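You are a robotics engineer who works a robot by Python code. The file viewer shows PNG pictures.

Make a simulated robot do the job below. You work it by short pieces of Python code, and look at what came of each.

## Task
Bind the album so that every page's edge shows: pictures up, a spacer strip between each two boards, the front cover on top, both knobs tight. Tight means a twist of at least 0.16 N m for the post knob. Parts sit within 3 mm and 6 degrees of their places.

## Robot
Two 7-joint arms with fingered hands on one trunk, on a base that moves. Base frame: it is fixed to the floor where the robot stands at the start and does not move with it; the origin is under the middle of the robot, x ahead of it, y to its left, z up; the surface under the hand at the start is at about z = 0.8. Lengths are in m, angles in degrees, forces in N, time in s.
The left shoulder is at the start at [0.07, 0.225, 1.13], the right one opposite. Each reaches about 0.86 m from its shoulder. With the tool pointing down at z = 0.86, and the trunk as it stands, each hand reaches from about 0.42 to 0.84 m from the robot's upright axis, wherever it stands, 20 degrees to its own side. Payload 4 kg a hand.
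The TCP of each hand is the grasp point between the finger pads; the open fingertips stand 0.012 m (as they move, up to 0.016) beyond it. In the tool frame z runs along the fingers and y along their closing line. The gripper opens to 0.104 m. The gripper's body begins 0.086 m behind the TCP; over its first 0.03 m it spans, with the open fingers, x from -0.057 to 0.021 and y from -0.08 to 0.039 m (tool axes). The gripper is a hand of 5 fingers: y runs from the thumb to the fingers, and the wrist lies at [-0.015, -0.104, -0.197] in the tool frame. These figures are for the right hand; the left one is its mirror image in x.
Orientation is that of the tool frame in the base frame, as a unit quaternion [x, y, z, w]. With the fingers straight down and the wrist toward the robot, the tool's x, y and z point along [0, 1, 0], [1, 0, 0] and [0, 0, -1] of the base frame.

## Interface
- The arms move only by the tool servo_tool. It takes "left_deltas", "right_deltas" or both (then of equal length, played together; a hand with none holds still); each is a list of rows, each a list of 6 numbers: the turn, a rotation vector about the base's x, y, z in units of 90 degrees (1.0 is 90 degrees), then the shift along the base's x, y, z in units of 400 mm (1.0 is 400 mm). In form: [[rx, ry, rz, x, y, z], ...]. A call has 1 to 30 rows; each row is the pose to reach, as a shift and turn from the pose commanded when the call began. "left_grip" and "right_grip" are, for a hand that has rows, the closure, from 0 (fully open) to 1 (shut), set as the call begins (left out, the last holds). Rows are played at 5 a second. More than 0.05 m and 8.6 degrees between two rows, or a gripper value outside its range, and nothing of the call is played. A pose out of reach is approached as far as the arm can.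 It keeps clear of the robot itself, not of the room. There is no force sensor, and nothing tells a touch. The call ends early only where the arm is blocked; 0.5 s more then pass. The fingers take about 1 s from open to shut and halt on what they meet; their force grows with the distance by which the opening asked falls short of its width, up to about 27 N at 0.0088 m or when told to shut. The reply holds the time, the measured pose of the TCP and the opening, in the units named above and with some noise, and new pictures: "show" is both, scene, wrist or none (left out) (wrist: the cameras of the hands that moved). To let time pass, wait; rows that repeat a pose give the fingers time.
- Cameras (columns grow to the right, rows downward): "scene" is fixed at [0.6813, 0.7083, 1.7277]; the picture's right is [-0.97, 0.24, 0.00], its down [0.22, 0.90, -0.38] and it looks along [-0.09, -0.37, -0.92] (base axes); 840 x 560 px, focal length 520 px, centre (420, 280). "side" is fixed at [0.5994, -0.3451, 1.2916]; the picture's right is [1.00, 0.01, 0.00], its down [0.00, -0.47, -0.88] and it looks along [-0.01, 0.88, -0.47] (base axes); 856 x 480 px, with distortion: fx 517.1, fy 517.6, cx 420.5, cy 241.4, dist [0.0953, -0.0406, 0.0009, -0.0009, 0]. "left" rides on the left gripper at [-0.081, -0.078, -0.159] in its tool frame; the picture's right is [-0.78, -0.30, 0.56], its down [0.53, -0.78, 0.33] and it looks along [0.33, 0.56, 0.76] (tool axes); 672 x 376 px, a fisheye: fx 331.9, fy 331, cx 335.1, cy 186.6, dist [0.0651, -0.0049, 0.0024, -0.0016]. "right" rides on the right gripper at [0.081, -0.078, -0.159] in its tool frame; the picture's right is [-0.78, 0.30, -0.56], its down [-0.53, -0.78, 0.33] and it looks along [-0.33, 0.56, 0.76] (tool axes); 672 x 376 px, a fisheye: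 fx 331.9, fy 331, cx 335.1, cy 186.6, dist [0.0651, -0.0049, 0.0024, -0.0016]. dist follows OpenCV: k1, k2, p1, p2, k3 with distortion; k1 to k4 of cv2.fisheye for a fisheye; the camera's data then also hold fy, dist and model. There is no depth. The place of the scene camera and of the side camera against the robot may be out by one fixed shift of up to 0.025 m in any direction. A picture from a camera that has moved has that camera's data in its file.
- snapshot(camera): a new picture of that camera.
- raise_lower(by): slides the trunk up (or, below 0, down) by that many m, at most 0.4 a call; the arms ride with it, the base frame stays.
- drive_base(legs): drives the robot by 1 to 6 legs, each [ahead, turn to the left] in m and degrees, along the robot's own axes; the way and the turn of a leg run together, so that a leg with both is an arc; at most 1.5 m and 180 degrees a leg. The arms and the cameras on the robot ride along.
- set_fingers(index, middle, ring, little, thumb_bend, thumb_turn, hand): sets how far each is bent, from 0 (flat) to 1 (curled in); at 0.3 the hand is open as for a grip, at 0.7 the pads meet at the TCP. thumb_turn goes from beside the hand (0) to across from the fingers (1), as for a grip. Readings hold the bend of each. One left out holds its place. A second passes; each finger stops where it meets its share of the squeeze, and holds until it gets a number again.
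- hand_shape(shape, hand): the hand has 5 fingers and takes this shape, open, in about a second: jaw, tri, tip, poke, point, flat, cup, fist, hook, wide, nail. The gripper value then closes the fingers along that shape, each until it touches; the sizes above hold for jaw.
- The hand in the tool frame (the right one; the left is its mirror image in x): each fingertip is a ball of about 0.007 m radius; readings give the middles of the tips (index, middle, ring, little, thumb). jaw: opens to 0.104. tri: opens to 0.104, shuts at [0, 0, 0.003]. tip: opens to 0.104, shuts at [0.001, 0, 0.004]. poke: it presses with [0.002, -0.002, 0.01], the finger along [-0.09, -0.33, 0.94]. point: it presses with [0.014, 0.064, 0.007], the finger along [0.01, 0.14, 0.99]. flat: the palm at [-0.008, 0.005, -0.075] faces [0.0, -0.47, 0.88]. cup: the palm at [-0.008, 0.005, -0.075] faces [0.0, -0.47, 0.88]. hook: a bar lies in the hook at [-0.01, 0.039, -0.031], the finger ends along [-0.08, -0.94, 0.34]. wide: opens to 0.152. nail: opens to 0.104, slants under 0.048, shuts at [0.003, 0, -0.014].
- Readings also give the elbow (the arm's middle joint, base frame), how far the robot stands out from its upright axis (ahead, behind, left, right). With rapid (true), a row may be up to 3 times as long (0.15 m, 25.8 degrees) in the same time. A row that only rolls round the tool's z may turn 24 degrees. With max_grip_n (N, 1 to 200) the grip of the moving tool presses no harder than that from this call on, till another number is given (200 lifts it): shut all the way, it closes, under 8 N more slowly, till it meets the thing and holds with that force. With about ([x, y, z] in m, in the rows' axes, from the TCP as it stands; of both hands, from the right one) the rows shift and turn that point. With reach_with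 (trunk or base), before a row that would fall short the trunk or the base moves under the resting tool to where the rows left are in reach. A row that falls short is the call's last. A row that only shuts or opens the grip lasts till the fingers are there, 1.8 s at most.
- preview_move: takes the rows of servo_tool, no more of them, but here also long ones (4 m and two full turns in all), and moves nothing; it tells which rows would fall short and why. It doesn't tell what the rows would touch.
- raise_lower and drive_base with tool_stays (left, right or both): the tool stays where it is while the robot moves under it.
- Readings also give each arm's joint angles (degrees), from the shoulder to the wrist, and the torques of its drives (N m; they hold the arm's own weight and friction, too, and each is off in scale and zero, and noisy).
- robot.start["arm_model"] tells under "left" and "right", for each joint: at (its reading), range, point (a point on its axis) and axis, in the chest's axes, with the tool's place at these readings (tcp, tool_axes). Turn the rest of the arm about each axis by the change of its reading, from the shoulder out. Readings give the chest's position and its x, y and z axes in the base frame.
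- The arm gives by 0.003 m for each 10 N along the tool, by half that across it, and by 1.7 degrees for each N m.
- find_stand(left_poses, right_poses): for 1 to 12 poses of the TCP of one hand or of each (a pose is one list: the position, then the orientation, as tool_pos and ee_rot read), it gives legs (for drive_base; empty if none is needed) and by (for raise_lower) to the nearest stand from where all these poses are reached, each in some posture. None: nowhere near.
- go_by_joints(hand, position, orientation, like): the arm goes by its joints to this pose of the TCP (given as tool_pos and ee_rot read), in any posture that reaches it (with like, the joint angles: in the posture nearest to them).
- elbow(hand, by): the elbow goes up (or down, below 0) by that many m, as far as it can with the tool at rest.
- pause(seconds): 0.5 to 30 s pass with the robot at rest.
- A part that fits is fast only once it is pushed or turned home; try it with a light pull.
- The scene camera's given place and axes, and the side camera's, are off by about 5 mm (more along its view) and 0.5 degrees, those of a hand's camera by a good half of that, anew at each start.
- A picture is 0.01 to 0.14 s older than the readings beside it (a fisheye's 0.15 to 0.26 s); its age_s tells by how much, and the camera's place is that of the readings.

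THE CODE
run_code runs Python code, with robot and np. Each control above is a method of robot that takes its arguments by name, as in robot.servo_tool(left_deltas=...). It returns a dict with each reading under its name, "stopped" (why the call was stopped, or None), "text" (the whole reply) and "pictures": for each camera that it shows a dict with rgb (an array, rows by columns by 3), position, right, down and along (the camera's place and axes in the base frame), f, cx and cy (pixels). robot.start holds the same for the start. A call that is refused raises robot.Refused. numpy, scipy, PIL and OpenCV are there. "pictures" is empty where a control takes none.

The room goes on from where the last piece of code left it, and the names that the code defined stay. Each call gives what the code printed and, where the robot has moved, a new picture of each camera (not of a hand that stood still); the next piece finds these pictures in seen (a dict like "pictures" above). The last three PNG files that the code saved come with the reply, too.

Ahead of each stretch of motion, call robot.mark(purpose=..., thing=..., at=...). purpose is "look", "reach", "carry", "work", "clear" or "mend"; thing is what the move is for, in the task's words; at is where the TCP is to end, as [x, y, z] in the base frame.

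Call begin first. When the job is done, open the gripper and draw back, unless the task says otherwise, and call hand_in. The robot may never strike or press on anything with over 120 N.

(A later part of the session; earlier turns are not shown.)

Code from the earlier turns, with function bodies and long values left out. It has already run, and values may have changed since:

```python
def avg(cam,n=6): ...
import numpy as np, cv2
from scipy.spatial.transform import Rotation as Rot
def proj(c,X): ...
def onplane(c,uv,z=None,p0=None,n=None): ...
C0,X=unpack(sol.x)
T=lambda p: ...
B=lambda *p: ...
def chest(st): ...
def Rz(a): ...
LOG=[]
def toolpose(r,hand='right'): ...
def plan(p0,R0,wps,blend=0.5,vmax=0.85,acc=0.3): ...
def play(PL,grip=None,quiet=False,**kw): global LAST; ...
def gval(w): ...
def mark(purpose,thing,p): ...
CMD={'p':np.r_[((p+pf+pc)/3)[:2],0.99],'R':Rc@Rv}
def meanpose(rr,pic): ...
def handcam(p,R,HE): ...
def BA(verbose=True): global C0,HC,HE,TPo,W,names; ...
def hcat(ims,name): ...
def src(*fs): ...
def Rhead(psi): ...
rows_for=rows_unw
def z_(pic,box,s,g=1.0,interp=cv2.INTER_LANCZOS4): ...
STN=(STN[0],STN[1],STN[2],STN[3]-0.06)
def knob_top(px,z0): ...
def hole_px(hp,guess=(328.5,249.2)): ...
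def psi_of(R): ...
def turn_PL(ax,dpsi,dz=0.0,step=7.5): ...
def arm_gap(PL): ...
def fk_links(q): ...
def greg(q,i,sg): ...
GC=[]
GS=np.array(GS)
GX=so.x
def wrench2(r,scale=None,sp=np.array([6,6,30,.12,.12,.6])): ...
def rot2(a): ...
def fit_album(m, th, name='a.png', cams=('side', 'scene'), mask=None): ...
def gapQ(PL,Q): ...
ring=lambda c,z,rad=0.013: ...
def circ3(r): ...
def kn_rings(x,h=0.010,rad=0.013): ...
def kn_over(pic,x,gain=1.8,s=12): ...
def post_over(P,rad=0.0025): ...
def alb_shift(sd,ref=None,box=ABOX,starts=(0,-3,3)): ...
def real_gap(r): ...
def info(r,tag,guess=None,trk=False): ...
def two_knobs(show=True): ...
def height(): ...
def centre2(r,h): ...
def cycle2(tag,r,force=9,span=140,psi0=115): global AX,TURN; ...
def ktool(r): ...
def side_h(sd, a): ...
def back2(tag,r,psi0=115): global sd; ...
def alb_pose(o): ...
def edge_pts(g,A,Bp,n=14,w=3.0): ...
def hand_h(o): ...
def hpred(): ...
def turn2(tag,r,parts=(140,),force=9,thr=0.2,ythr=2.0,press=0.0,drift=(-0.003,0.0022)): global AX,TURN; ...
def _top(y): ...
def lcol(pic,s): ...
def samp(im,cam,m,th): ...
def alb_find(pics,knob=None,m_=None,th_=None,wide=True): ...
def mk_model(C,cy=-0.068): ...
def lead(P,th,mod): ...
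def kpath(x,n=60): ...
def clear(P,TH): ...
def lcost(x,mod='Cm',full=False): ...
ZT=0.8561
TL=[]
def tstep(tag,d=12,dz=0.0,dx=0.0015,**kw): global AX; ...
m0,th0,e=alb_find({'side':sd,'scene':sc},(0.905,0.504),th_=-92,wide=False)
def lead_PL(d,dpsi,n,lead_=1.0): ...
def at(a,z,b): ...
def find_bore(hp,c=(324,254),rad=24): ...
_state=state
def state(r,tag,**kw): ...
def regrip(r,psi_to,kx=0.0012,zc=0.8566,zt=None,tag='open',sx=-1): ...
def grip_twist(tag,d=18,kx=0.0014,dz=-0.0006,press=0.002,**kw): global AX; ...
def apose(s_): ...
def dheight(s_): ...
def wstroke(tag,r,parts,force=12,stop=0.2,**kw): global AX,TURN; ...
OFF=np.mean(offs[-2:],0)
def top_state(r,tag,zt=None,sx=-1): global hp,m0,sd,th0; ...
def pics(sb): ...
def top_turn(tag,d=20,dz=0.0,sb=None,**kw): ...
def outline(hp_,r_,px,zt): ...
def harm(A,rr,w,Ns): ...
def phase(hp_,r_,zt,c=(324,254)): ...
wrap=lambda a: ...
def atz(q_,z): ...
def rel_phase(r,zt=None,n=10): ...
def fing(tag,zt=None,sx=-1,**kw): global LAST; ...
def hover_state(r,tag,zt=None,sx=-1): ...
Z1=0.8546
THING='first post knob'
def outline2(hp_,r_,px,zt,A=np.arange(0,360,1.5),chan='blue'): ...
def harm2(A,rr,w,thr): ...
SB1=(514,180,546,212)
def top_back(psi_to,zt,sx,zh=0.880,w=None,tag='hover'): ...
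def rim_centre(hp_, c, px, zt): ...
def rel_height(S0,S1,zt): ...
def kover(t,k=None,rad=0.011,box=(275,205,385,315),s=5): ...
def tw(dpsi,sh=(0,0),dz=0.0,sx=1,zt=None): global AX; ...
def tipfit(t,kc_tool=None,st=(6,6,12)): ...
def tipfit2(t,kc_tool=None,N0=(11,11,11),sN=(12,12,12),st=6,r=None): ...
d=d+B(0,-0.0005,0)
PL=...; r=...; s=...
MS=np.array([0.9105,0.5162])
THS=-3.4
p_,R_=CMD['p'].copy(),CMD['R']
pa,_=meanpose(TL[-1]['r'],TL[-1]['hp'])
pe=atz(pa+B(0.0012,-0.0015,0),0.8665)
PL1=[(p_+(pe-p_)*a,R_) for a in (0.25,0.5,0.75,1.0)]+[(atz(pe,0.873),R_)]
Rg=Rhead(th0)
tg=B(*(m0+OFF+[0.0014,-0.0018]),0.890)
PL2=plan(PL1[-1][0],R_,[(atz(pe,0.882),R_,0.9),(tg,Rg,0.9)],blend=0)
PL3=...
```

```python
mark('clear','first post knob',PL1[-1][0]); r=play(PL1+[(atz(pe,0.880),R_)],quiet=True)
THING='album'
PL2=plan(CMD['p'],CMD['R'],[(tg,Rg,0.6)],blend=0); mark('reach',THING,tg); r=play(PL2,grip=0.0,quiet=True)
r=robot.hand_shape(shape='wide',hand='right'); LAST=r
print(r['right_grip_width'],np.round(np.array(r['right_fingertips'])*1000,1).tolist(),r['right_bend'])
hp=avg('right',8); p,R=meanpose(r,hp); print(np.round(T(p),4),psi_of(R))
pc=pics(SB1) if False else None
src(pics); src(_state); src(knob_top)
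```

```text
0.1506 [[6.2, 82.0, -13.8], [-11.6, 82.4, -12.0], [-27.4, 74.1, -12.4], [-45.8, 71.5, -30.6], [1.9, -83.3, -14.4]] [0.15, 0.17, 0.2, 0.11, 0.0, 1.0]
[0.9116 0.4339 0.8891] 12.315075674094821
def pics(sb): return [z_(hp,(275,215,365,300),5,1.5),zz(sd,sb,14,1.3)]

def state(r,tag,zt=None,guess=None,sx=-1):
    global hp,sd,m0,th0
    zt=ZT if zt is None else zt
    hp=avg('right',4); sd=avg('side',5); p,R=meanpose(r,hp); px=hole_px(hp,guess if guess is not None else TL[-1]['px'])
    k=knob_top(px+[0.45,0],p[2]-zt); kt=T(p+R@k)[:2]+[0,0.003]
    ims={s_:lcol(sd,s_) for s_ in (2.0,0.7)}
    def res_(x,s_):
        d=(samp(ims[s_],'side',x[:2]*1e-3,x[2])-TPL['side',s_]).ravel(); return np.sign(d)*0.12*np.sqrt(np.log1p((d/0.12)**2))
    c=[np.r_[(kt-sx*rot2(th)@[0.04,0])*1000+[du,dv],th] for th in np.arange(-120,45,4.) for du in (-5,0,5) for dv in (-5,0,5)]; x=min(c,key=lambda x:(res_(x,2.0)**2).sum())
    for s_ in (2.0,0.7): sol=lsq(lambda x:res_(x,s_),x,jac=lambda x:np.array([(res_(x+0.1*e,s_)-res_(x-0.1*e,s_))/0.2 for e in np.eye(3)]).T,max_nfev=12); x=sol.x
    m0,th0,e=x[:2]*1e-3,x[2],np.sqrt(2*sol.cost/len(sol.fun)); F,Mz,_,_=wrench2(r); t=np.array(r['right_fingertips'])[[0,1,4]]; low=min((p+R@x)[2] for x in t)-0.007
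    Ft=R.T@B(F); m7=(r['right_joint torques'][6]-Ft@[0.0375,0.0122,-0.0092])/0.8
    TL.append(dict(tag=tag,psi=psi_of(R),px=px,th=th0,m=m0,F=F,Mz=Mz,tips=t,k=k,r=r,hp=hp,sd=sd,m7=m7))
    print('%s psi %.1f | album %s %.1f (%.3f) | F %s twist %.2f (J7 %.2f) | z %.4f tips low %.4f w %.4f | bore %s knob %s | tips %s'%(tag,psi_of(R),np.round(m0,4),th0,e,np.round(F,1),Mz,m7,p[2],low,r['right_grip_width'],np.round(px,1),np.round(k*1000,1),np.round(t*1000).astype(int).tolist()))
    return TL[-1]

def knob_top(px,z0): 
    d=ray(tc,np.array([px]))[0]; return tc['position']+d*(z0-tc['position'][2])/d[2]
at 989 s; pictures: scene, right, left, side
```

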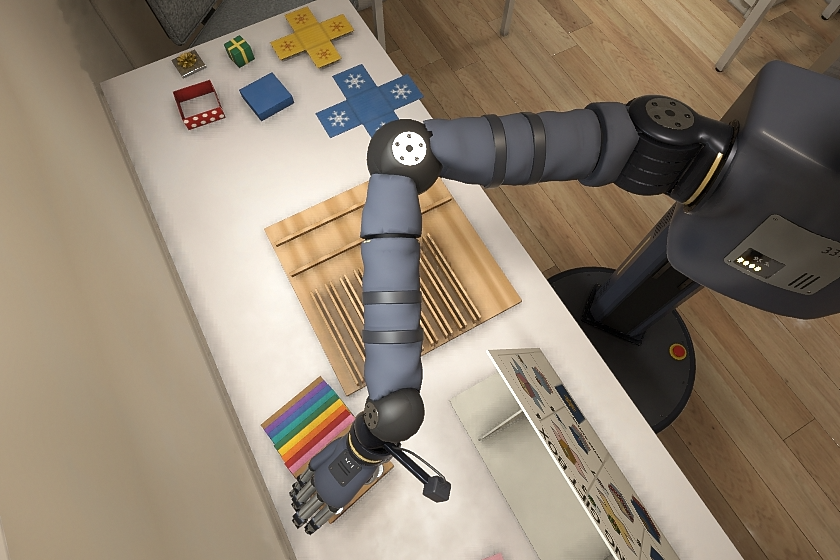

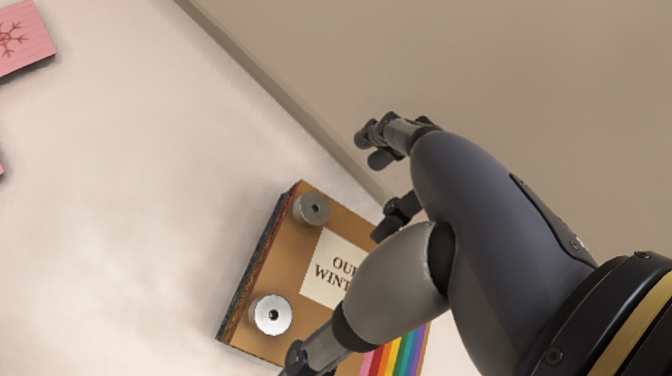

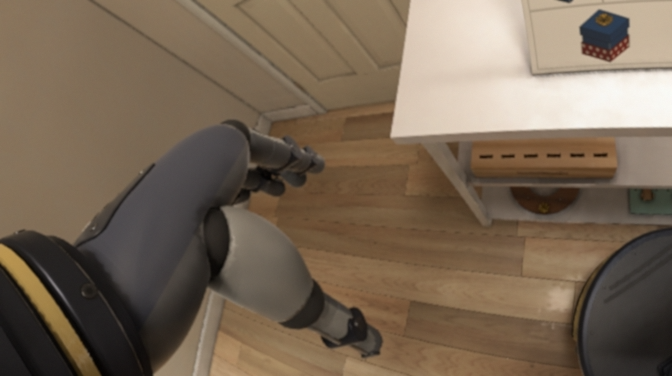

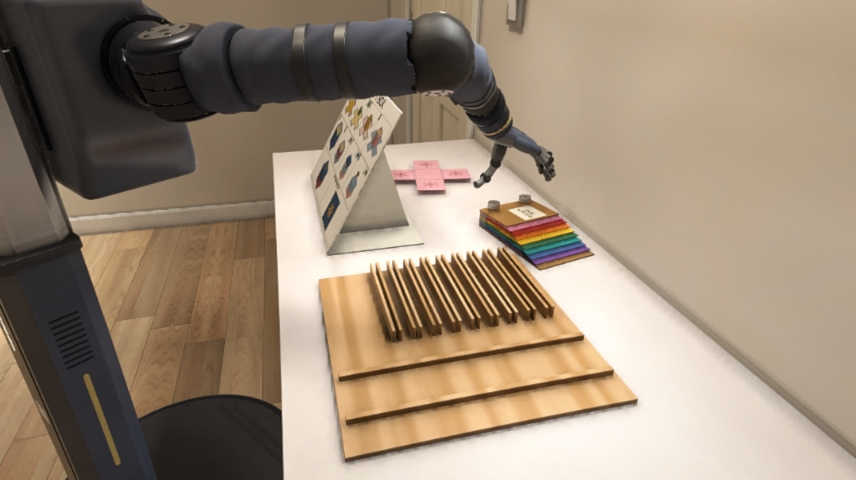

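```python
def two_knobs(r,hp):
    p,R=meanpose(r,hp); c=handcam(p,R,HE); out=[]
    for sx,zt in ((1,Z1),(-1,ZT)):
        g=proj(c,B(*(m0+sx*rot2(th0)@[0.04,0]+OFF),zt))[0]; px=hole_px(hp,find_bore(hp,c=(int(g[0]),int(g[1])),rad=10)[0])
        X=onplane(c,np.array([px]),z=zt)[0]; out.append(X); print('knob',sx,np.round(g,1),np.round(px,1),np.round(T(X),4),'tool',np.round(R.T@(X-p)*1000,1))
    d=T(out[0]-out[1]); print('span %.4f yaw %.1f'%(np.hypot(*d[:2]),np.degrees(np.arctan2(d[1],d[0])))); return out,p,R
K,p,R=two_knobs(r,hp)
d=T(K[0]-K[1]); yaw=np.degrees(np.arctan2(d[1],d[0])); Rn=Rhead(yaw-1.5); mid=(K[0]+K[1])/2
tg2=atz(mid-Rn@np.array([-0.001,0,0])+(CMD['p']-p),0.874); print(np.round(T(tg2),4))
PL=plan(CMD['p'],CMD['R'],[(tg2,Rn,0.12)],blend=0); print(len(PL)); mark('reach',THING,tg2); r=play(PL,grip=1-0.120/0.152,max_grip_n=10,quiet=True)
print(r['right_grip_width'],np.round(np.array(r['right_fingertips'])*1000,1).tolist(),r['right_bend']); hp=avg('right',8); K,p,R=two_knobs(r,hp); print(np.round(T(p),4))
sd=avg('side',8); hcat([z_(sd,(465,140,585,235),8,1.3)],'a.png')
```

```text
knob 1 [317.8 210.8] [314.9 207.7] [0.9506 0.445  0.8546] tool [ 2.5 40.4 34.6]
knob -1 [276.6 318.1] [273.5 314.3] [0.8729 0.4277 0.8561] tool [  2.3 -39.2  33. ]
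span 0.0796 yaw 12.5
[0.9127 0.435  0.874 ]
4
0.1227 [[5.7, 64.4, -0.4], [-11.2, 65.0, -1.1], [-27.6, 66.9, -3.9], [-43.2, 64.8, -24.1], [-0.1, -66.1, -2.9]] [0.29, 0.26, 0.24, 0.19, 0.03, 1.0]
knob 1 [331.4 206.3] [327.7 204.4] [0.9494 0.4448 0.8546] tool [ 1.2 38.5 18.7]
knob -1 [292.5 321.5] [288.7 318.6] [0.8722 0.4277 0.8561] tool [ -0.8 -40.6  17. ]
span 0.0791 yaw 12.5
[0.9119 0.4363 0.8732]
at 990 s; pictures: scene, right, side, a.png
```

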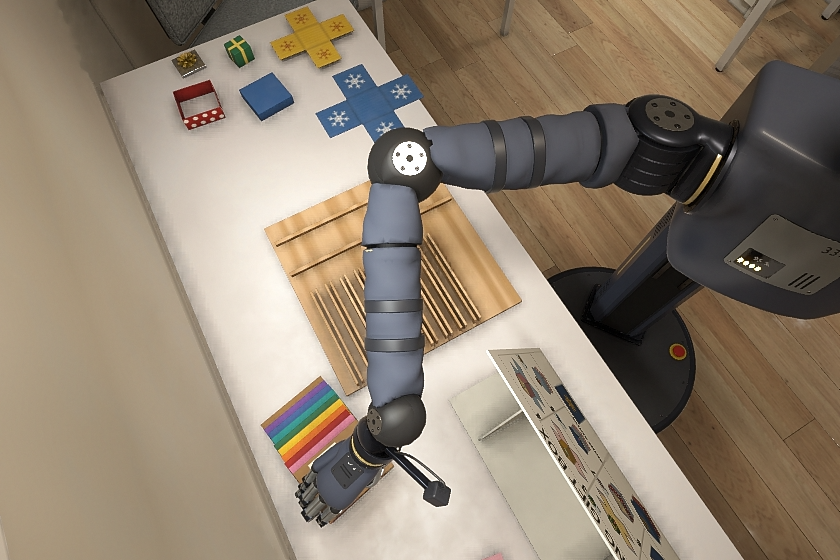

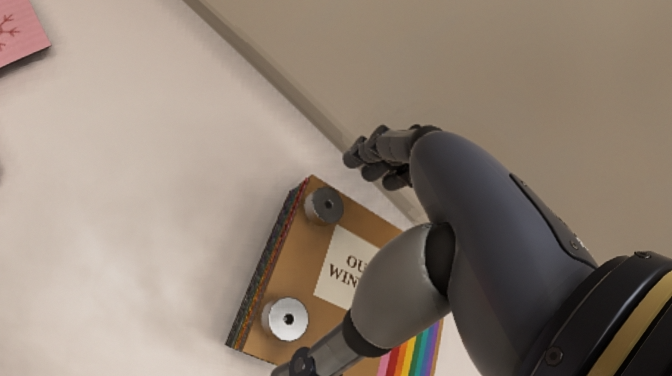

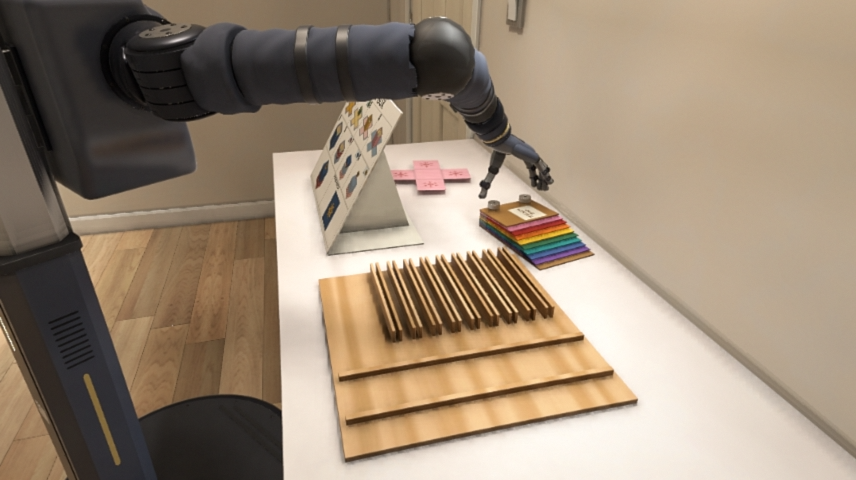

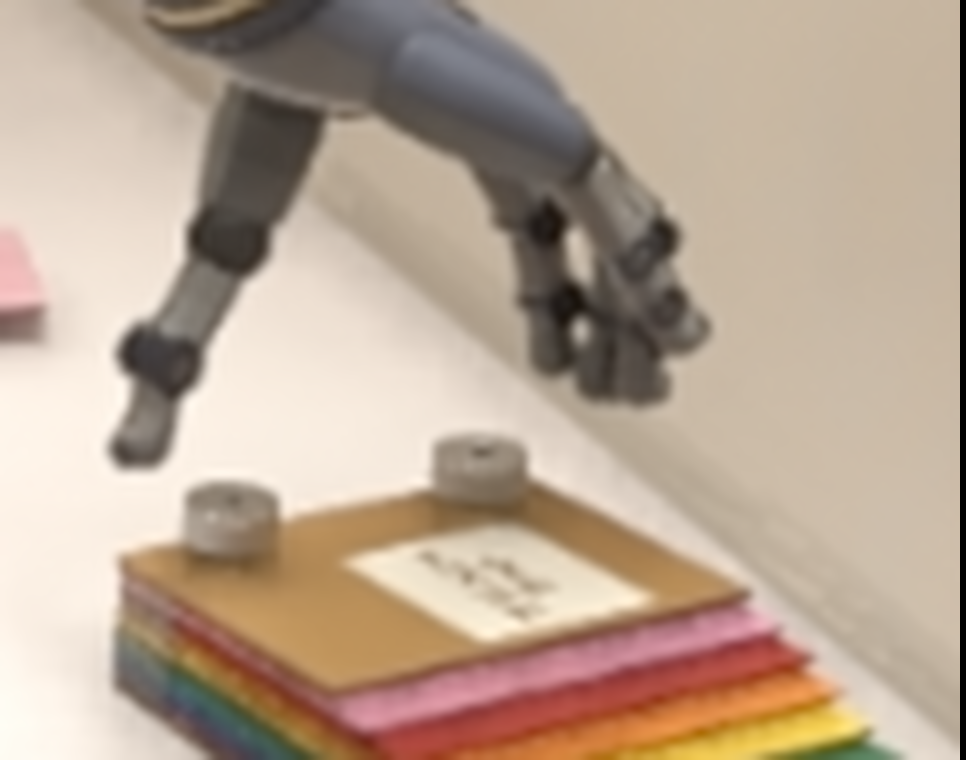

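```python
Rn=Rhead(14.2); mid=(K[0]+K[1])/2; tg3=atz(mid-Rn@np.array([-0.00135,0.0005,0])+(CMD['p']-p),0.8550); print(np.round(T(tg3),4))
PL=[(atz(CMD['p']+0.7*(tg3-CMD['p']),0.868),Rn),(atz(tg3,0.861),Rn),(atz(tg3,0.8565),Rn),(tg3,Rn)]
mark('reach',THING,tg3); r=play(PL,quiet=True); print(np.round(T(toolpose(r)[0]),4),np.round(wrench2(r)[0],1))
r=play([PL[-1]]*2,grip=1-0.097/0.152,max_grip_n=10,quiet=True)
def st2(r):
    global hp,sd,m0,th0,K
    hp=avg('right',6); sd=avg('side',6); p,R=meanpose(r,hp); F,Mz,_,_=wrench2(r)
    print('w',r['right_grip_width'],np.round(np.array(r['right_fingertips'])*1000,1).tolist(),'TCP',np.round(T(p),4),'psi %.1f'%psi_of(R),'F',np.round(F,1),'twist %.2f'%Mz)
    kn=T(p+R@np.array([0,-0.04,0]))[:2]-OFF; m0,th0,e=alb_find({'side':sd},knob=kn,th_=psi_of(R)-1.7,wide=False); print('album',np.round(m0,4),round(th0,1),round(e,3))
    K,_,_=two_knobs(r,hp); c=proj(C0['side'],p)[0].astype(int); hcat([z_(sd,(c[0]-55,c[1]-50,c[0]+55,c[1]+40),8,1.3)],'a.png')
st2(r)
```

```text
[0.9108 0.4361 0.855 ]
[0.9073 0.4369 0.8537] [ 1.   0.6 -1. ]
w 0.0948 [[6.1, 56.5, 3.6], [-11.3, 56.8, 3.8], [-28.3, 56.0, -0.3], [-42.1, 53.0, -17.3], [0.2, -59.2, 1.9]] TCP [0.9084 0.4379 0.8547] psi 14.1 F [-2.1 -0.6 -0.9] twist -0.00
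album [0.9116 0.4352] 12.6 0.052
knob 1 [353.5 199.7] [350.1 197. ] [0.9486 0.4447 0.8546] tool [-3.3 40.6  0.3]
knob -1 [310.5 319.3] [306.3 316.2] [0.8708 0.4272 0.8561] tool [ -1.2 -39.1  -1.5]
span 0.0797 yaw 12.6
at 993 s; pictures: scene, right, side, a.png
```

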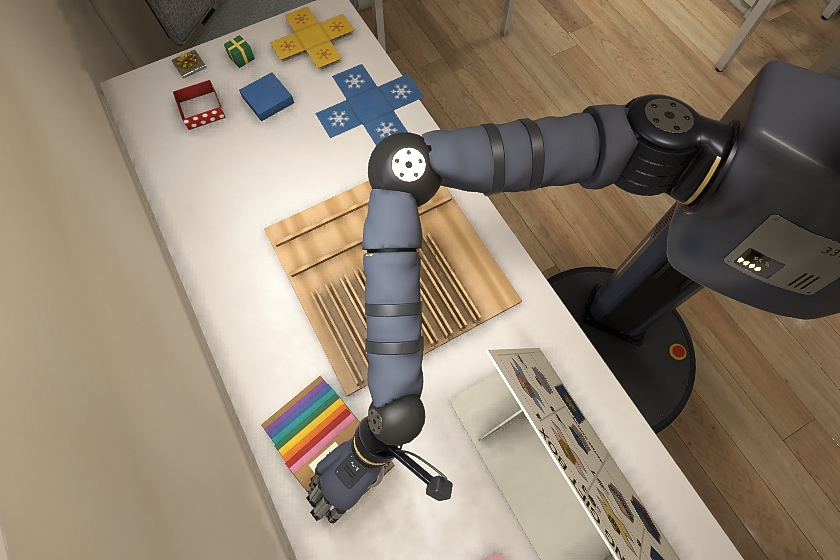

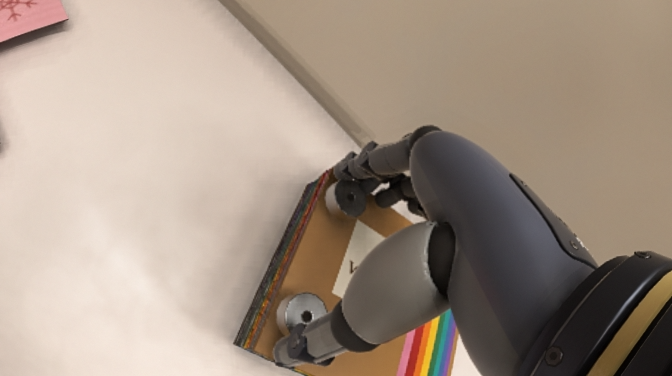

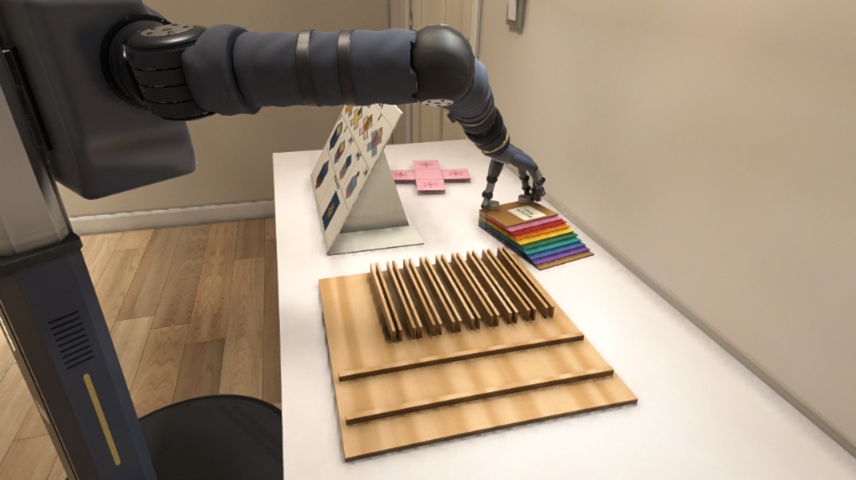

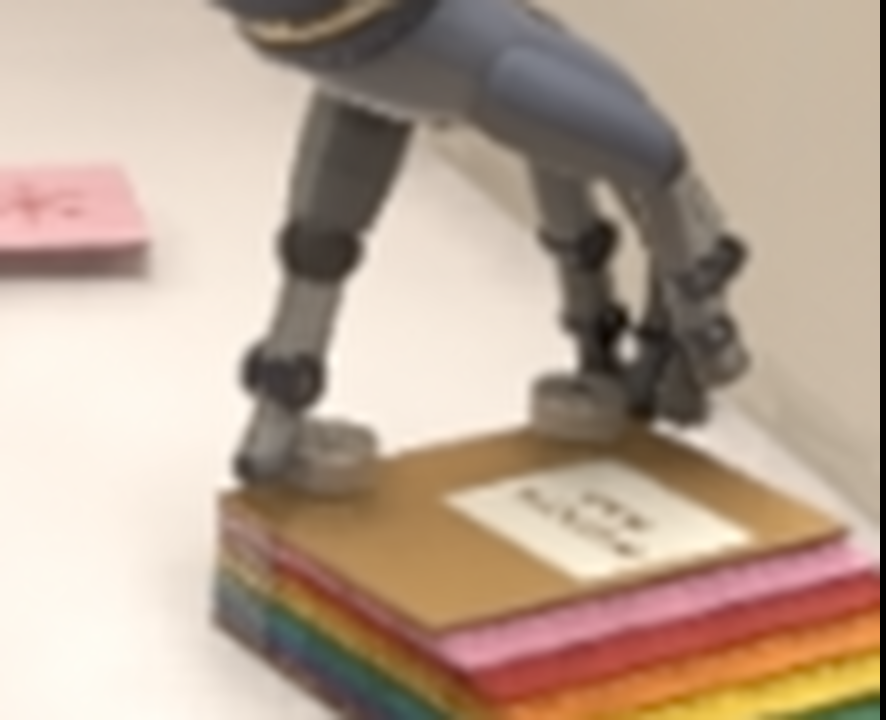

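```python
p_,R_=CMD['p'].copy(),CMD['R']; dm=MS-m0+[0,0.002]; dth=THS-th0-1.5; n=14; t_=np.arange(1,n+1)/n
sp_=np.sin(np.pi/2*np.clip(t_/0.85,0,1))**2*0.5+0.5*np.clip(t_/0.85,0,1); sr=np.clip((t_-0.35)/0.65,0,1); sr=sr*sr*(3-2*sr)
PL=[(p_+B(dm[0]*a,dm[1]*a,0),Rz(dth*b)@R_) for a,b in zip(sp_,sr)]
for a,b in zip(sp_,sr): print(np.round(m0+dm*a+rot2(th0+dth*b)@[-0.065,-0.191],3),end=' ')
g=arm_gap(PL); print(g); assert min(x[0] for x in g)>14 and min(x[1] for x in g)>12
mark('carry',THING,PL[-1][0]); r=play(PL,quiet=True); st2(r)
```

```text
[0.89  0.239] [0.89  0.244] [0.89  0.251] [0.89  0.259] [0.889 0.268] [0.887 0.277] [0.881 0.287] [0.873 0.296] [0.863 0.306] [0.853 0.316] [0.844 0.324] [0.836 0.331] [0.831 0.333] [0.829 0.333] [(32, 24, [95, 41, -119, 78, 59, -61, 92], np.float64(0.0)), (32, 24, [95, 41, -119, 78, 59, -61, 92], np.float64(0.0))]
w 0.0963 [[5.9, 54.8, 4.0], [-10.9, 55.1, 3.8], [-28.3, 56.0, -0.3], [-42.1, 53.0, -17.3], [0.2, -55.7, 3.0]] TCP [0.9082 0.521  0.8532] psi -3.1 F [-0.5 -0.3 -0.2] twist -0.02
album [0.9358 0.4713] -16.1 0.124
knob 1 [418.7 206.5] [416.5 204.6] [0.9729 0.4605 0.8546] tool [-56.9  67.9  -1.7]
knob -1 [378.2 295.7] [394.7 295.6] [0.9003 0.4674 0.8561] tool [-54.   -4.9  -3. ]
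span 0.0729 yaw -5.4
at 996 s; pictures: scene, right, side, a.png
```

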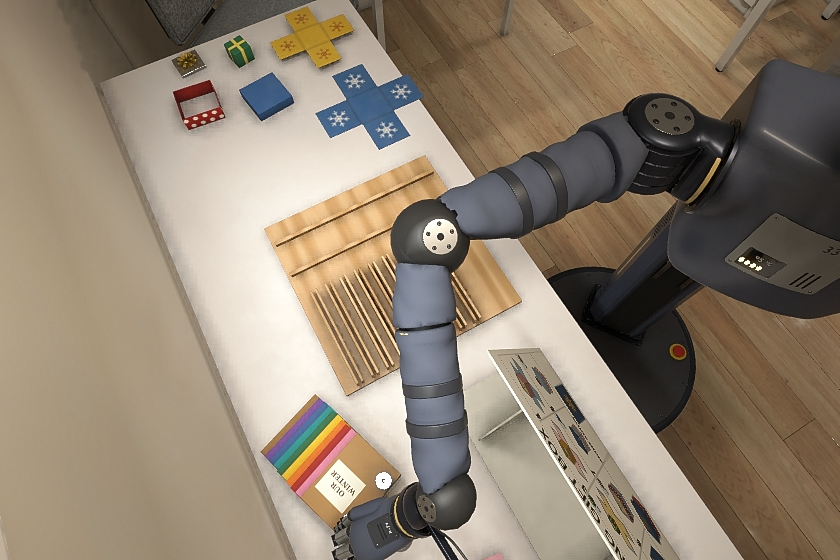

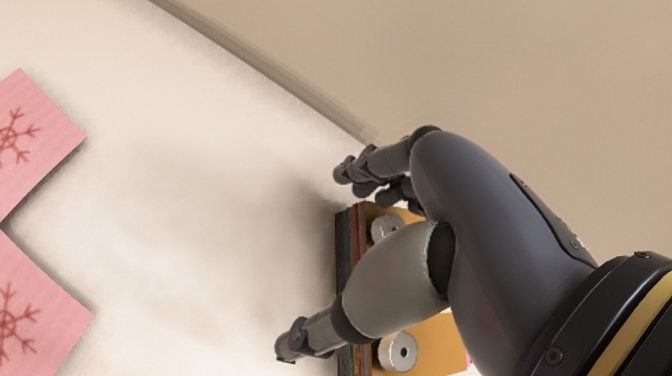

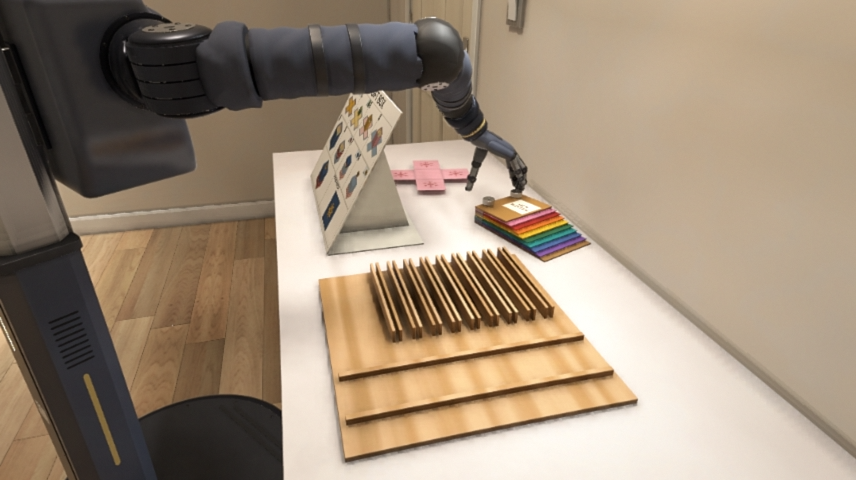

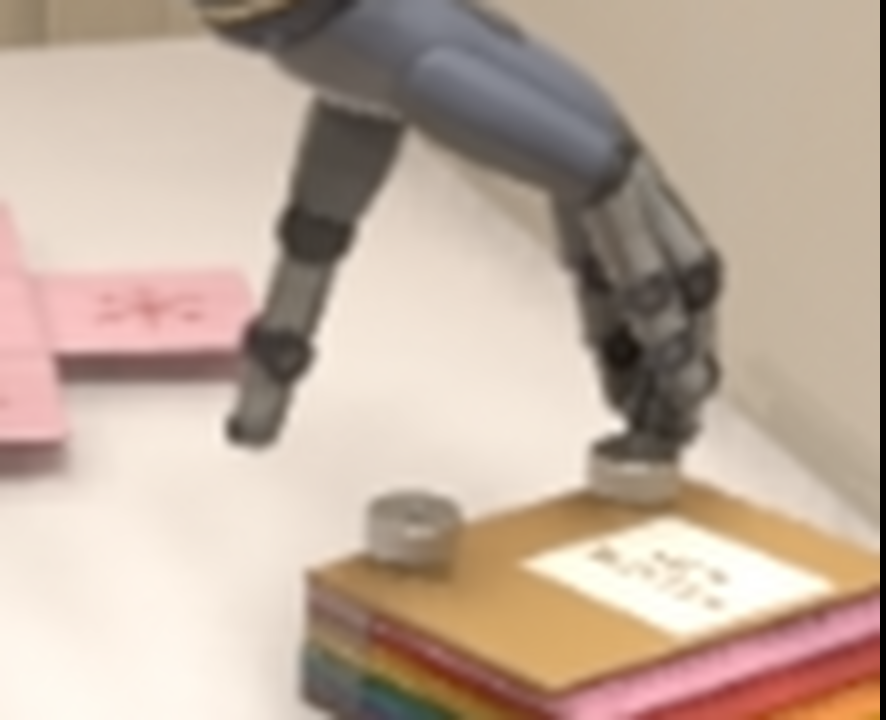

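```python
sd=avg('side',8); sc=avg('scene',8); hp=avg('right',8); p,R=meanpose(r,hp); c=handcam(p,R,HE)
k2=onplane(c,np.array([hole_px(hp,find_bore(hp,c=(403,353),rad=8)[0])]),z=ZT)[0]; k1=onplane(c,np.array([[393.,228.5]]),z=Z1)[0]
d=T(k1-k2); print(np.round(T(k2),4),np.round(T(k1),4),np.hypot(*d[:2]),np.degrees(np.arctan2(d[1],d[0])),np.round(R.T@(k1-p)*1000,1),np.round(R.T@(k2-p)*1000,1))
m0,th0,e=alb_find({'side':sd},knob=T(k2)[:2]-OFF,th_=np.degrees(np.arctan2(d[1],d[0])),wide=False); print(np.round(m0,4),round(th0,1),round(e,3))
fit_album(m0,th0); hcat([z_(hp,(310,130,470,376),4,1.3)],'b.png')
```

```text
[0.8685 0.4509 0.8561] [0.9438 0.4783 0.8546] 0.08015301453564767 19.971250320094597 [-40.7  37.9  -1.5] [-72.2 -35.8  -2.9]
[0.9093 0.4619] 19.5 0.041
at 996 s; pictures: b.png
```

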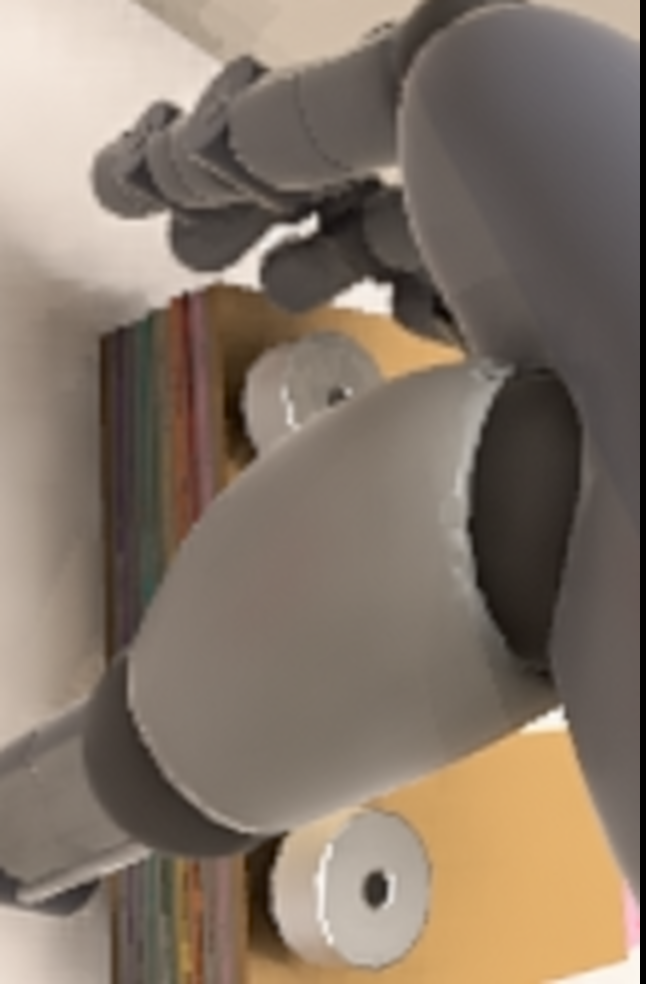

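```python
K2=k2.copy(); Rn=Rhead(14); p_,R_=CMD['p'].copy(),CMD['R']; cof=B(0.002,-0.0015,0)
tv=atz(K2-Rn@np.array([0.0175+0.007,-0.0031,0])+cof,0.8568)
PLa=[(atz(p_,0.864),R_),(atz(p_,0.874),R_)]
PLb=plan(PLa[-1][0],R_,[(atz(tv,0.876),Rn,0.5)],blend=0)
PLc=[(atz(tv,z),Rn) for z in (0.869,0.862,0.8568)]
PLd=[(tv+B(-0.001,0.077,0)*a,Rn) for a in np.arange(1,11)/10]
print(len(PLb),np.round(T(tv),4),arm_gap(PLa+PLb+PLc),arm_gap(PLa+PLb+PLc+PLd))
g=arm_gap(PLa+PLb+PLc+PLd); assert min(x[0] for x in g)>14 and min(x[1] for x in g)>12
mark('mend',THING,tv); play(PLa,quiet=True); r=play(PLb+PLc[:1],grip=1-0.013/0.152,max_grip_n=27,quiet=True)
hp=avg('right',6); p,R=meanpose(r,hp); print(r['right_grip_width'],np.round(np.array(r['right_fingertips'])*1000,1).tolist(),np.round(T(p),4),np.round(T(CMD['p']),4)); K,_,_=two_knobs(r,hp)
```

```text
6 [0.8794 0.4264 0.8568] [(36, 23, [101, 62, -124, 96, 52, -49, 76], np.float64(0.0)), (36, 23, [101, 62, -124, 96, 52, -49, 76], np.float64(0.0))] [(27, 23, [98, 50, -122, 90, 55, -51, 81], np.float64(0.0)), (27, 23, [98, 50, -122, 90, 55, -51, 81], np.float64(0.0))]
0.0132 [[5.8, 12.7, 4.1], [-10.6, 13.5, 2.6], [-28.0, 14.0, -0.7], [-43.2, 17.5, -11.4], [0.2, -13.0, 1.9]] [0.8773 0.4291 0.8668] [0.8794 0.4264 0.869 ]
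knob 1 [321.6 138.9] [316.1 138.2] [0.9421 0.4762 0.8546] tool [29.8 74.3 12.5]
knob -1 [289.1 243.1] [283.4 242.7] [0.8677 0.449  0.8561] tool [21.7 -4.4 10.7]
span 0.0792 yaw 20.0
at 999 s; pictures: scene, right, side
```

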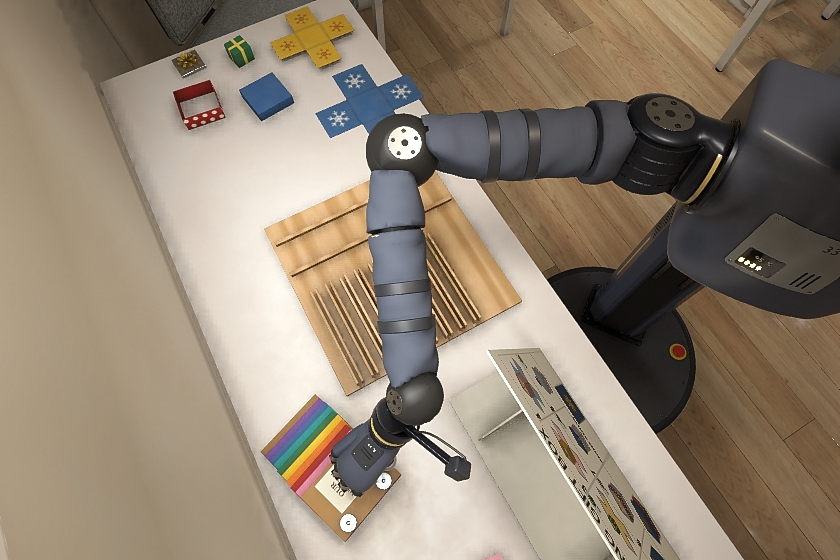

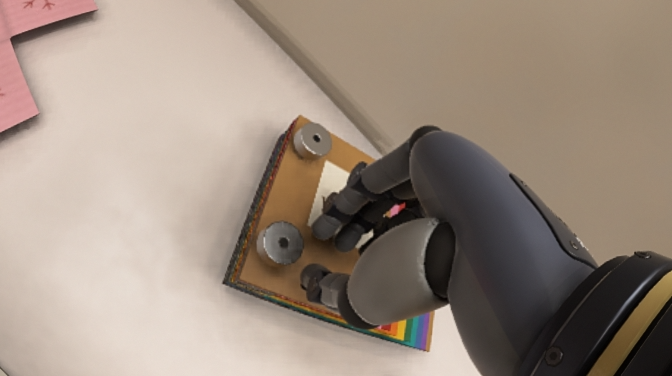

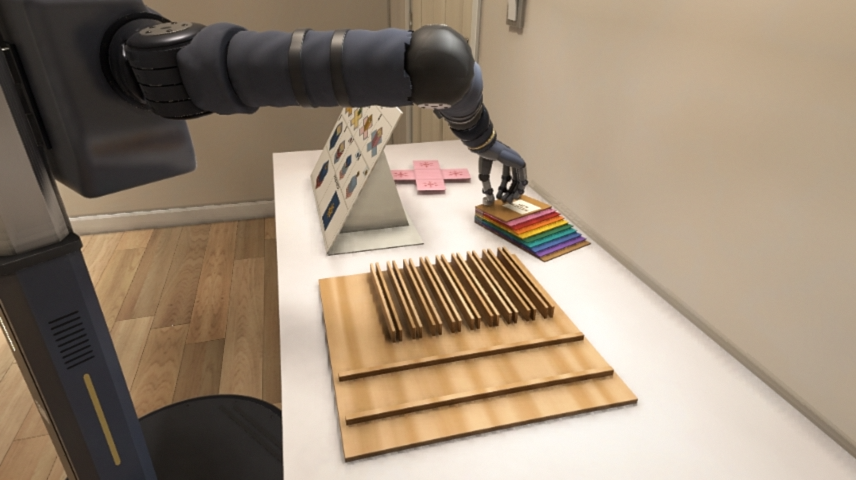

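```python
Rn=CMD['R']; tv=atz(CMD['p']+Rn@np.array([0,-0.002,0]),0.8570)
PLc=[(atz(tv,0.862),Rn),(tv,Rn)]; t_=np.arange(1,13)/12; a_=0.45*t_+0.55*np.sin(np.pi/2*t_)**2
PLd=[(tv+B(0.0005,0.0755,0)*a,Rn) for a in a_]; g=arm_gap(PLc+PLd); print(g); assert min(x[0] for x in g)>14 and min(x[1] for x in g)>12
mark('carry',THING,PLd[-1][0]); r=play(PLc+PLd,quiet=True)
hp=avg('right',6); sd=avg('side',8); p,R=meanpose(r,hp); print(r['right_grip_width'],np.round(np.array(r['right_fingertips'])*1000,1).tolist(),np.round(T(p),4),np.round(wrench2(r)[0],1))
m0,th0,e=alb_find({'side':sd},knob=T(p+R@np.array([0.0175,-0.003,0]))[:2]-OFF); print('album',np.round(m0,4),round(th0,1),round(e,3),'off by',np.round((m0-MS)*1000),round(th0-THS,1)); K,_,_=two_knobs(r,hp)
```

```text
[(26, 25, [96, 50, -119, 90, 54, -52, 80], np.float64(0.0)), (26, 25, [96, 50, -119, 90, 54, -52, 80], np.float64(0.0))]
0.0145 [[6.6, 12.5, 3.3], [-10.6, 13.5, 2.6], [-28.0, 8.8, 0.3], [-43.0, 11.1, -11.9], [0.2, -13.0, 1.9]] [0.8772 0.5029 0.854 ] [ 0.   1.4 -0.3]
album [0.9121 0.5205] 3.0 0.046 off by [2. 4.] 6.4
knob 1 [361.5 154.8] [358.3 154.1] [0.9487 0.5225 0.8546] tool [ 1.6 74.1 -0.3]
knob -1 [305.6 242.7] [303.7 242.7] [0.8698 0.517  0.8561] tool [15.4 -3.8 -2.1]
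span 0.0791 yaw 3.9
at 1002 s; pictures: scene, right, side
```

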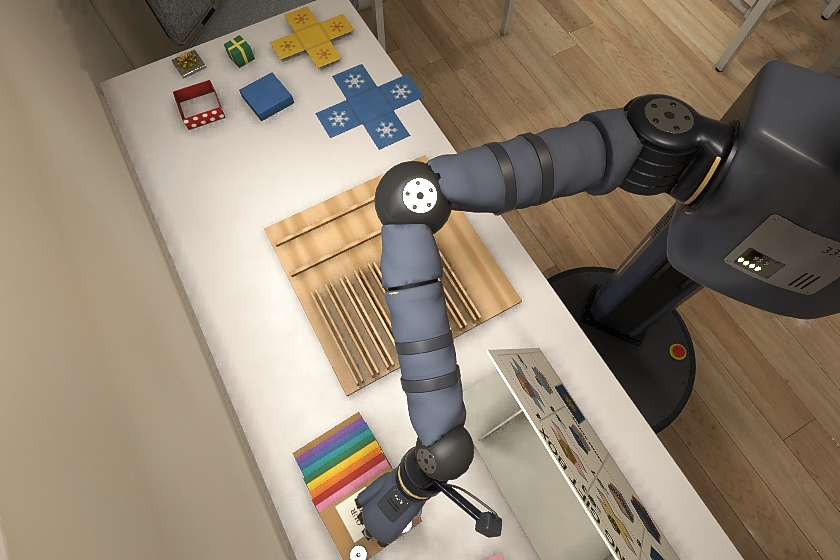

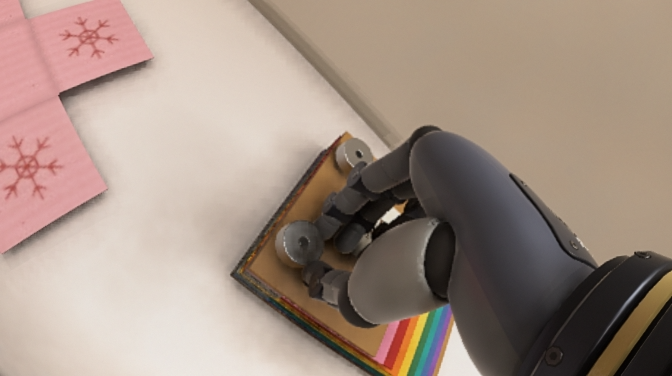

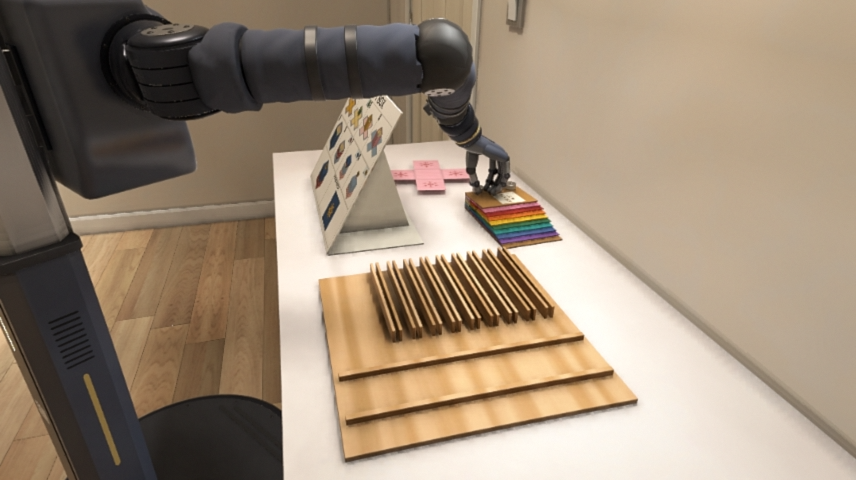

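```python
for p_l,R_l,r_l in LOG:
    for t in TL:
        if t['tag']=='k2 top' and t['r'] is r_l: print('k2 press: cmd',np.round(T(p_l),4),'at',np.round(T(toolpose(r_l)[0]),4),np.round(t['F'],1),round(t['psi']))
THING='second post knob'; K2=K[1].copy(); p_,R_=CMD['p'].copy(),CMD['R']; Rt=Rot.from_rotvec([np.radians(-1.0),0,0]).as_matrix(); Rn=Rhead(76)@Rt
tgt=atz(K2-Rn@np.array([-0.001,0.005,0])+B(0.0014,-0.0018,0),0.888)
pb=p_-R_@np.array([0.003,0,0]); PLa=[(atz(pb,0.862),R_),(atz(pb,0.872),R_)]
PLb=plan(PLa[-1][0],R_,[(tgt,Rn,0.95)],blend=0); PLb+=PLb[-1:]; g=arm_gap(PLa+PLb); print(len(PLb),g); assert min(x[0] for x in g)>14 and min(x[1] for x in g)>12
mark('reach',THING,tgt); play(PLa,quiet=True); r=play(PLb,grip=1-0.004/0.152,max_grip_n=200,quiet=True)
h=avg('right',3); p,R=meanpose(r,h); gg=proj(handcam(p,R,HE),K2)[0]
s=state(r,'k2 hover',zt=ZT,sx=-1,guess=find_bore(h,c=(int(gg[0]),int(gg[1])),rad=14)[0]); print(np.round(np.array(r['right_fingertips'])*1000,1).tolist(),np.round(T(CMD['p']),4),np.round(T(p),4))
```

```text
k2 press: cmd [0.8782 0.428  0.857 ] at [0.8761 0.4322 0.8659] [  0.3   0.8 -16.5] 92
k2 press: cmd [0.8781 0.428  0.8515] at [0.876  0.4346 0.8641] [  4.4  -0.8 -23.7] 72
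k2 press: cmd [0.8779 0.4281 0.8515] at [0.8746 0.4335 0.8641] [  4.4   1.5 -20.6] 58
k2 press: cmd [0.8836 0.435  0.8455] at [0.8816 0.4399 0.865 ] [  2.2   0.8 -31.3] 100
k2 press: cmd [0.8822 0.4359 0.8425] at [0.8805 0.4427 0.8626] [  6.8   4.5 -32.8] 33
k2 press: cmd [0.8821 0.4366 0.8425] at [0.881  0.4441 0.8623] [  2.1  -2.8 -32.2] 7
12 [(29, 24, [92, 56, -109, 76, 116, -40, -33], np.float64(0.0)), (29, 24, [92, 56, -108, 76, 115, -40, -32], np.float64(0.0004))]
k2 hover psi 76.0 | album [0.9119 0.5206] 3.2 (0.040) | F [ 0.4  0.  -0. ] twist -0.03 (J7 -0.05) | z 0.8867 tips low 0.8754 w 0.0038 | bore [304.2 254.3] knob [-1.4  4.2 30.6] | tips [[6, 9, 4], [-10, 10, 4], [0, -8, 2]]
[[6.2, 8.7, 4.5], [-10.4, 9.7, 4.0], [-27.9, 8.8, 0.2], [-42.8, 10.7, -11.5], [0.4, -8.4, 2.5]] [0.869  0.5106 0.888 ] [0.8683 0.5132 0.8867]
at 1006 s; pictures: scene, right, side
```

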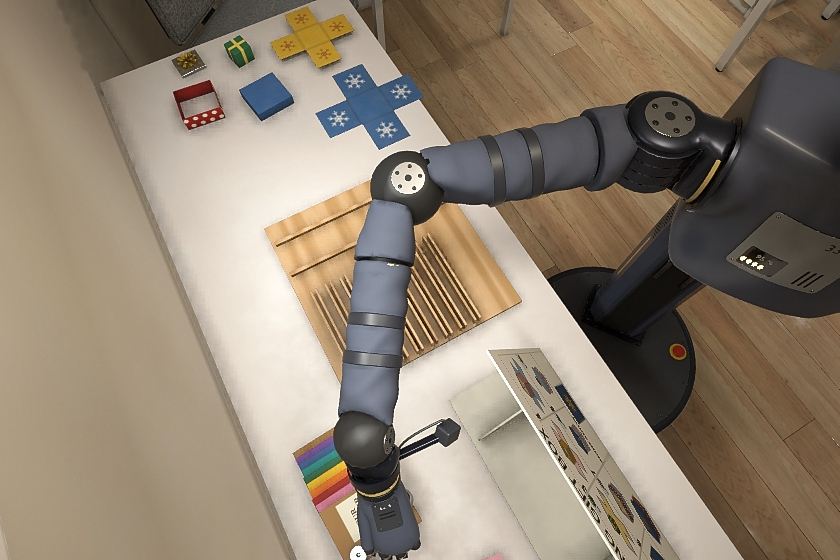

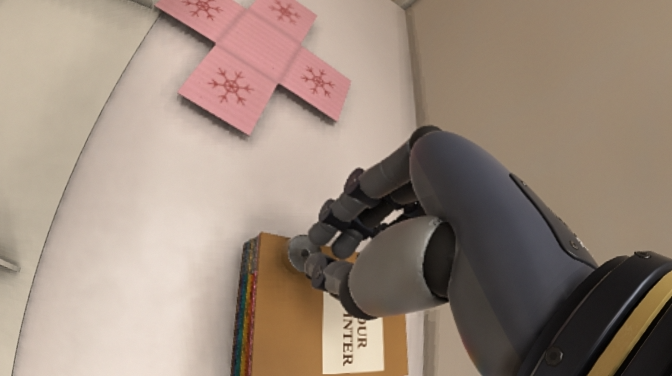

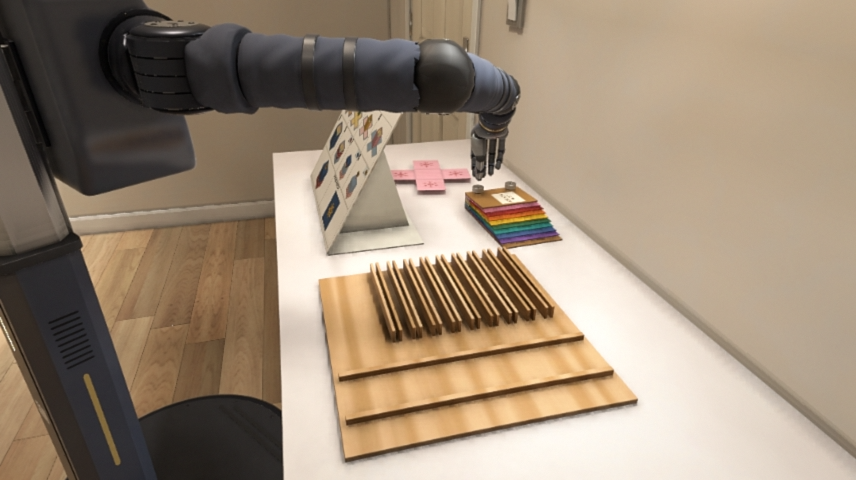

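```python
s=TL[-1]; p,R=meanpose(s['r'],s['hp']); Kw=p+R@s['k']; p_,R_=CMD['p'].copy(),CMD['R']; d=Kw-R@np.array([-0.001,0.0022,0.0105])-p; d[2]=0; print(np.round(T(d)*1000,1))
pt=atz(p_+d,0.8682); pp=atz(pt+B(0.0,-0.0048,0),0.8370)
PL=[(atz(p_+0.7*d,0.880),R_),(atz(pt,0.873),R_),(pt,R_)]+[(pt+(pp-pt)*a,R_) for a in (0.2,0.4,0.6,0.8,1.0)]
g=arm_gap(PL); print(g); assert min(x[0] for x in g)>14
mark('work',THING,pp); r=play(PL,quiet=True); s=top_state(r,'k2 top',zt=ZT,sx=-1); print(tipfit(s),tipfit2(s))
def tw2(dpsi,sh=(0,0),dz=0.0):
    AX=CMD['p']+CMD['R']@np.array([-0.002,0.0075,0.0]); PL=turn_PL(AX,dpsi,dz=dz,step=8.5); n=len(PL)
    PL=[(p+B(sh[0],sh[1],0)*(i+1)/n,R) for i,(p,R) in enumerate(PL)]; g=arm_gap(PL); print(g); assert min(x[0] for x in g)>14 and min(x[1] for x in g)>8,g
    mark('work',THING,PL[-1][0]); r=play(PL,quiet=True); s=top_state(r,'k2 top',zt=ZT,sx=-1); print(tipfit(s),tipfit2(s))
    hcat([kover(TL[-2],rad=0.0128),kover(s,rad=0.0128)],'a.png'); return s
if np.hypot(*(s['k'][:2]-[-0.0015,0.0015]))<0.0035 and np.hypot(*s['F'][:2])<8 and -56<s['F'][2]<-36: s=tw2(-25)
else: hcat([kover(s,rad=0.0128)],'a.png')
```

```text
[0.9 2.2 0. ]
[(83, 41, [84, 54, -105, 73, 116, -36, -37], np.float64(0.0)), (83, 41, [84, 54, -105, 73, 116, -36, -37], np.float64(0.0))]
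k2 top psi 75.6 | album [0.9118 0.5206] 3.3 (0.042) | F [  4.7   1.2 -44.7] twist 0.09 (J7 -0.01; raw [-2.35, -1.55, -0.58]) | z 0.8651 tilt [-1.9 -0.1  0.4] w 0.0059
     knob in tool [-2.1 -1.   8.9] | tips [[5.9, 7.1, 3.2], [-12.1, 6.9, 2.8], [-0.4, -10.3, 3.3]] | radius [11.2 12.5  9.7] over top [6.1 6.5 5.1]
(0.05, 0.07, [[-2, 1, 12], [-2, -1, 10], [0, 0, 24]], array([0. , 0.6, 0.8])) (359810, 0.04, 0.05, [[-2, 1, 12], [-2, -1, 12], [-1, 0, 21]])
[(53, 20, [101, 52, -127, 85, 84, -27, 24], np.float64(0.0)), (53, 20, [101, 52, -126, 85, 84, -27, 24], np.float64(0.0006))]
k2 top psi 51.4 | album [0.9121 0.5208] 3.1 (0.040) | F [  1.5   4.5 -44.1] twist -0.04 (J7 0.01; raw [0.57, -2.19, -0.3]) | z 0.8642 tilt [-1.7 -0.3 -0.4] w 0.0061
     knob in tool [-4.1  0.4  8.1] | tips [[5.2, 2.4, 1.1], [-11.0, 7.7, 1.5], [-4.1, -8.6, 1.9]] | radius [9.5 9.7 9.3] over top [7.1 7.  5.8]
(-0.06, 0.06, [[1, -1, 8], [2, 3, 15], [-1, 1, 22]], array([-0. ,  0.6,  0.8])) (364398, -0.04, 0.05, [[1, 0, 11], [2, 2, 15], [-1, 1, 19]])
at 1009 s; pictures: scene, right, left, side, a.png
```

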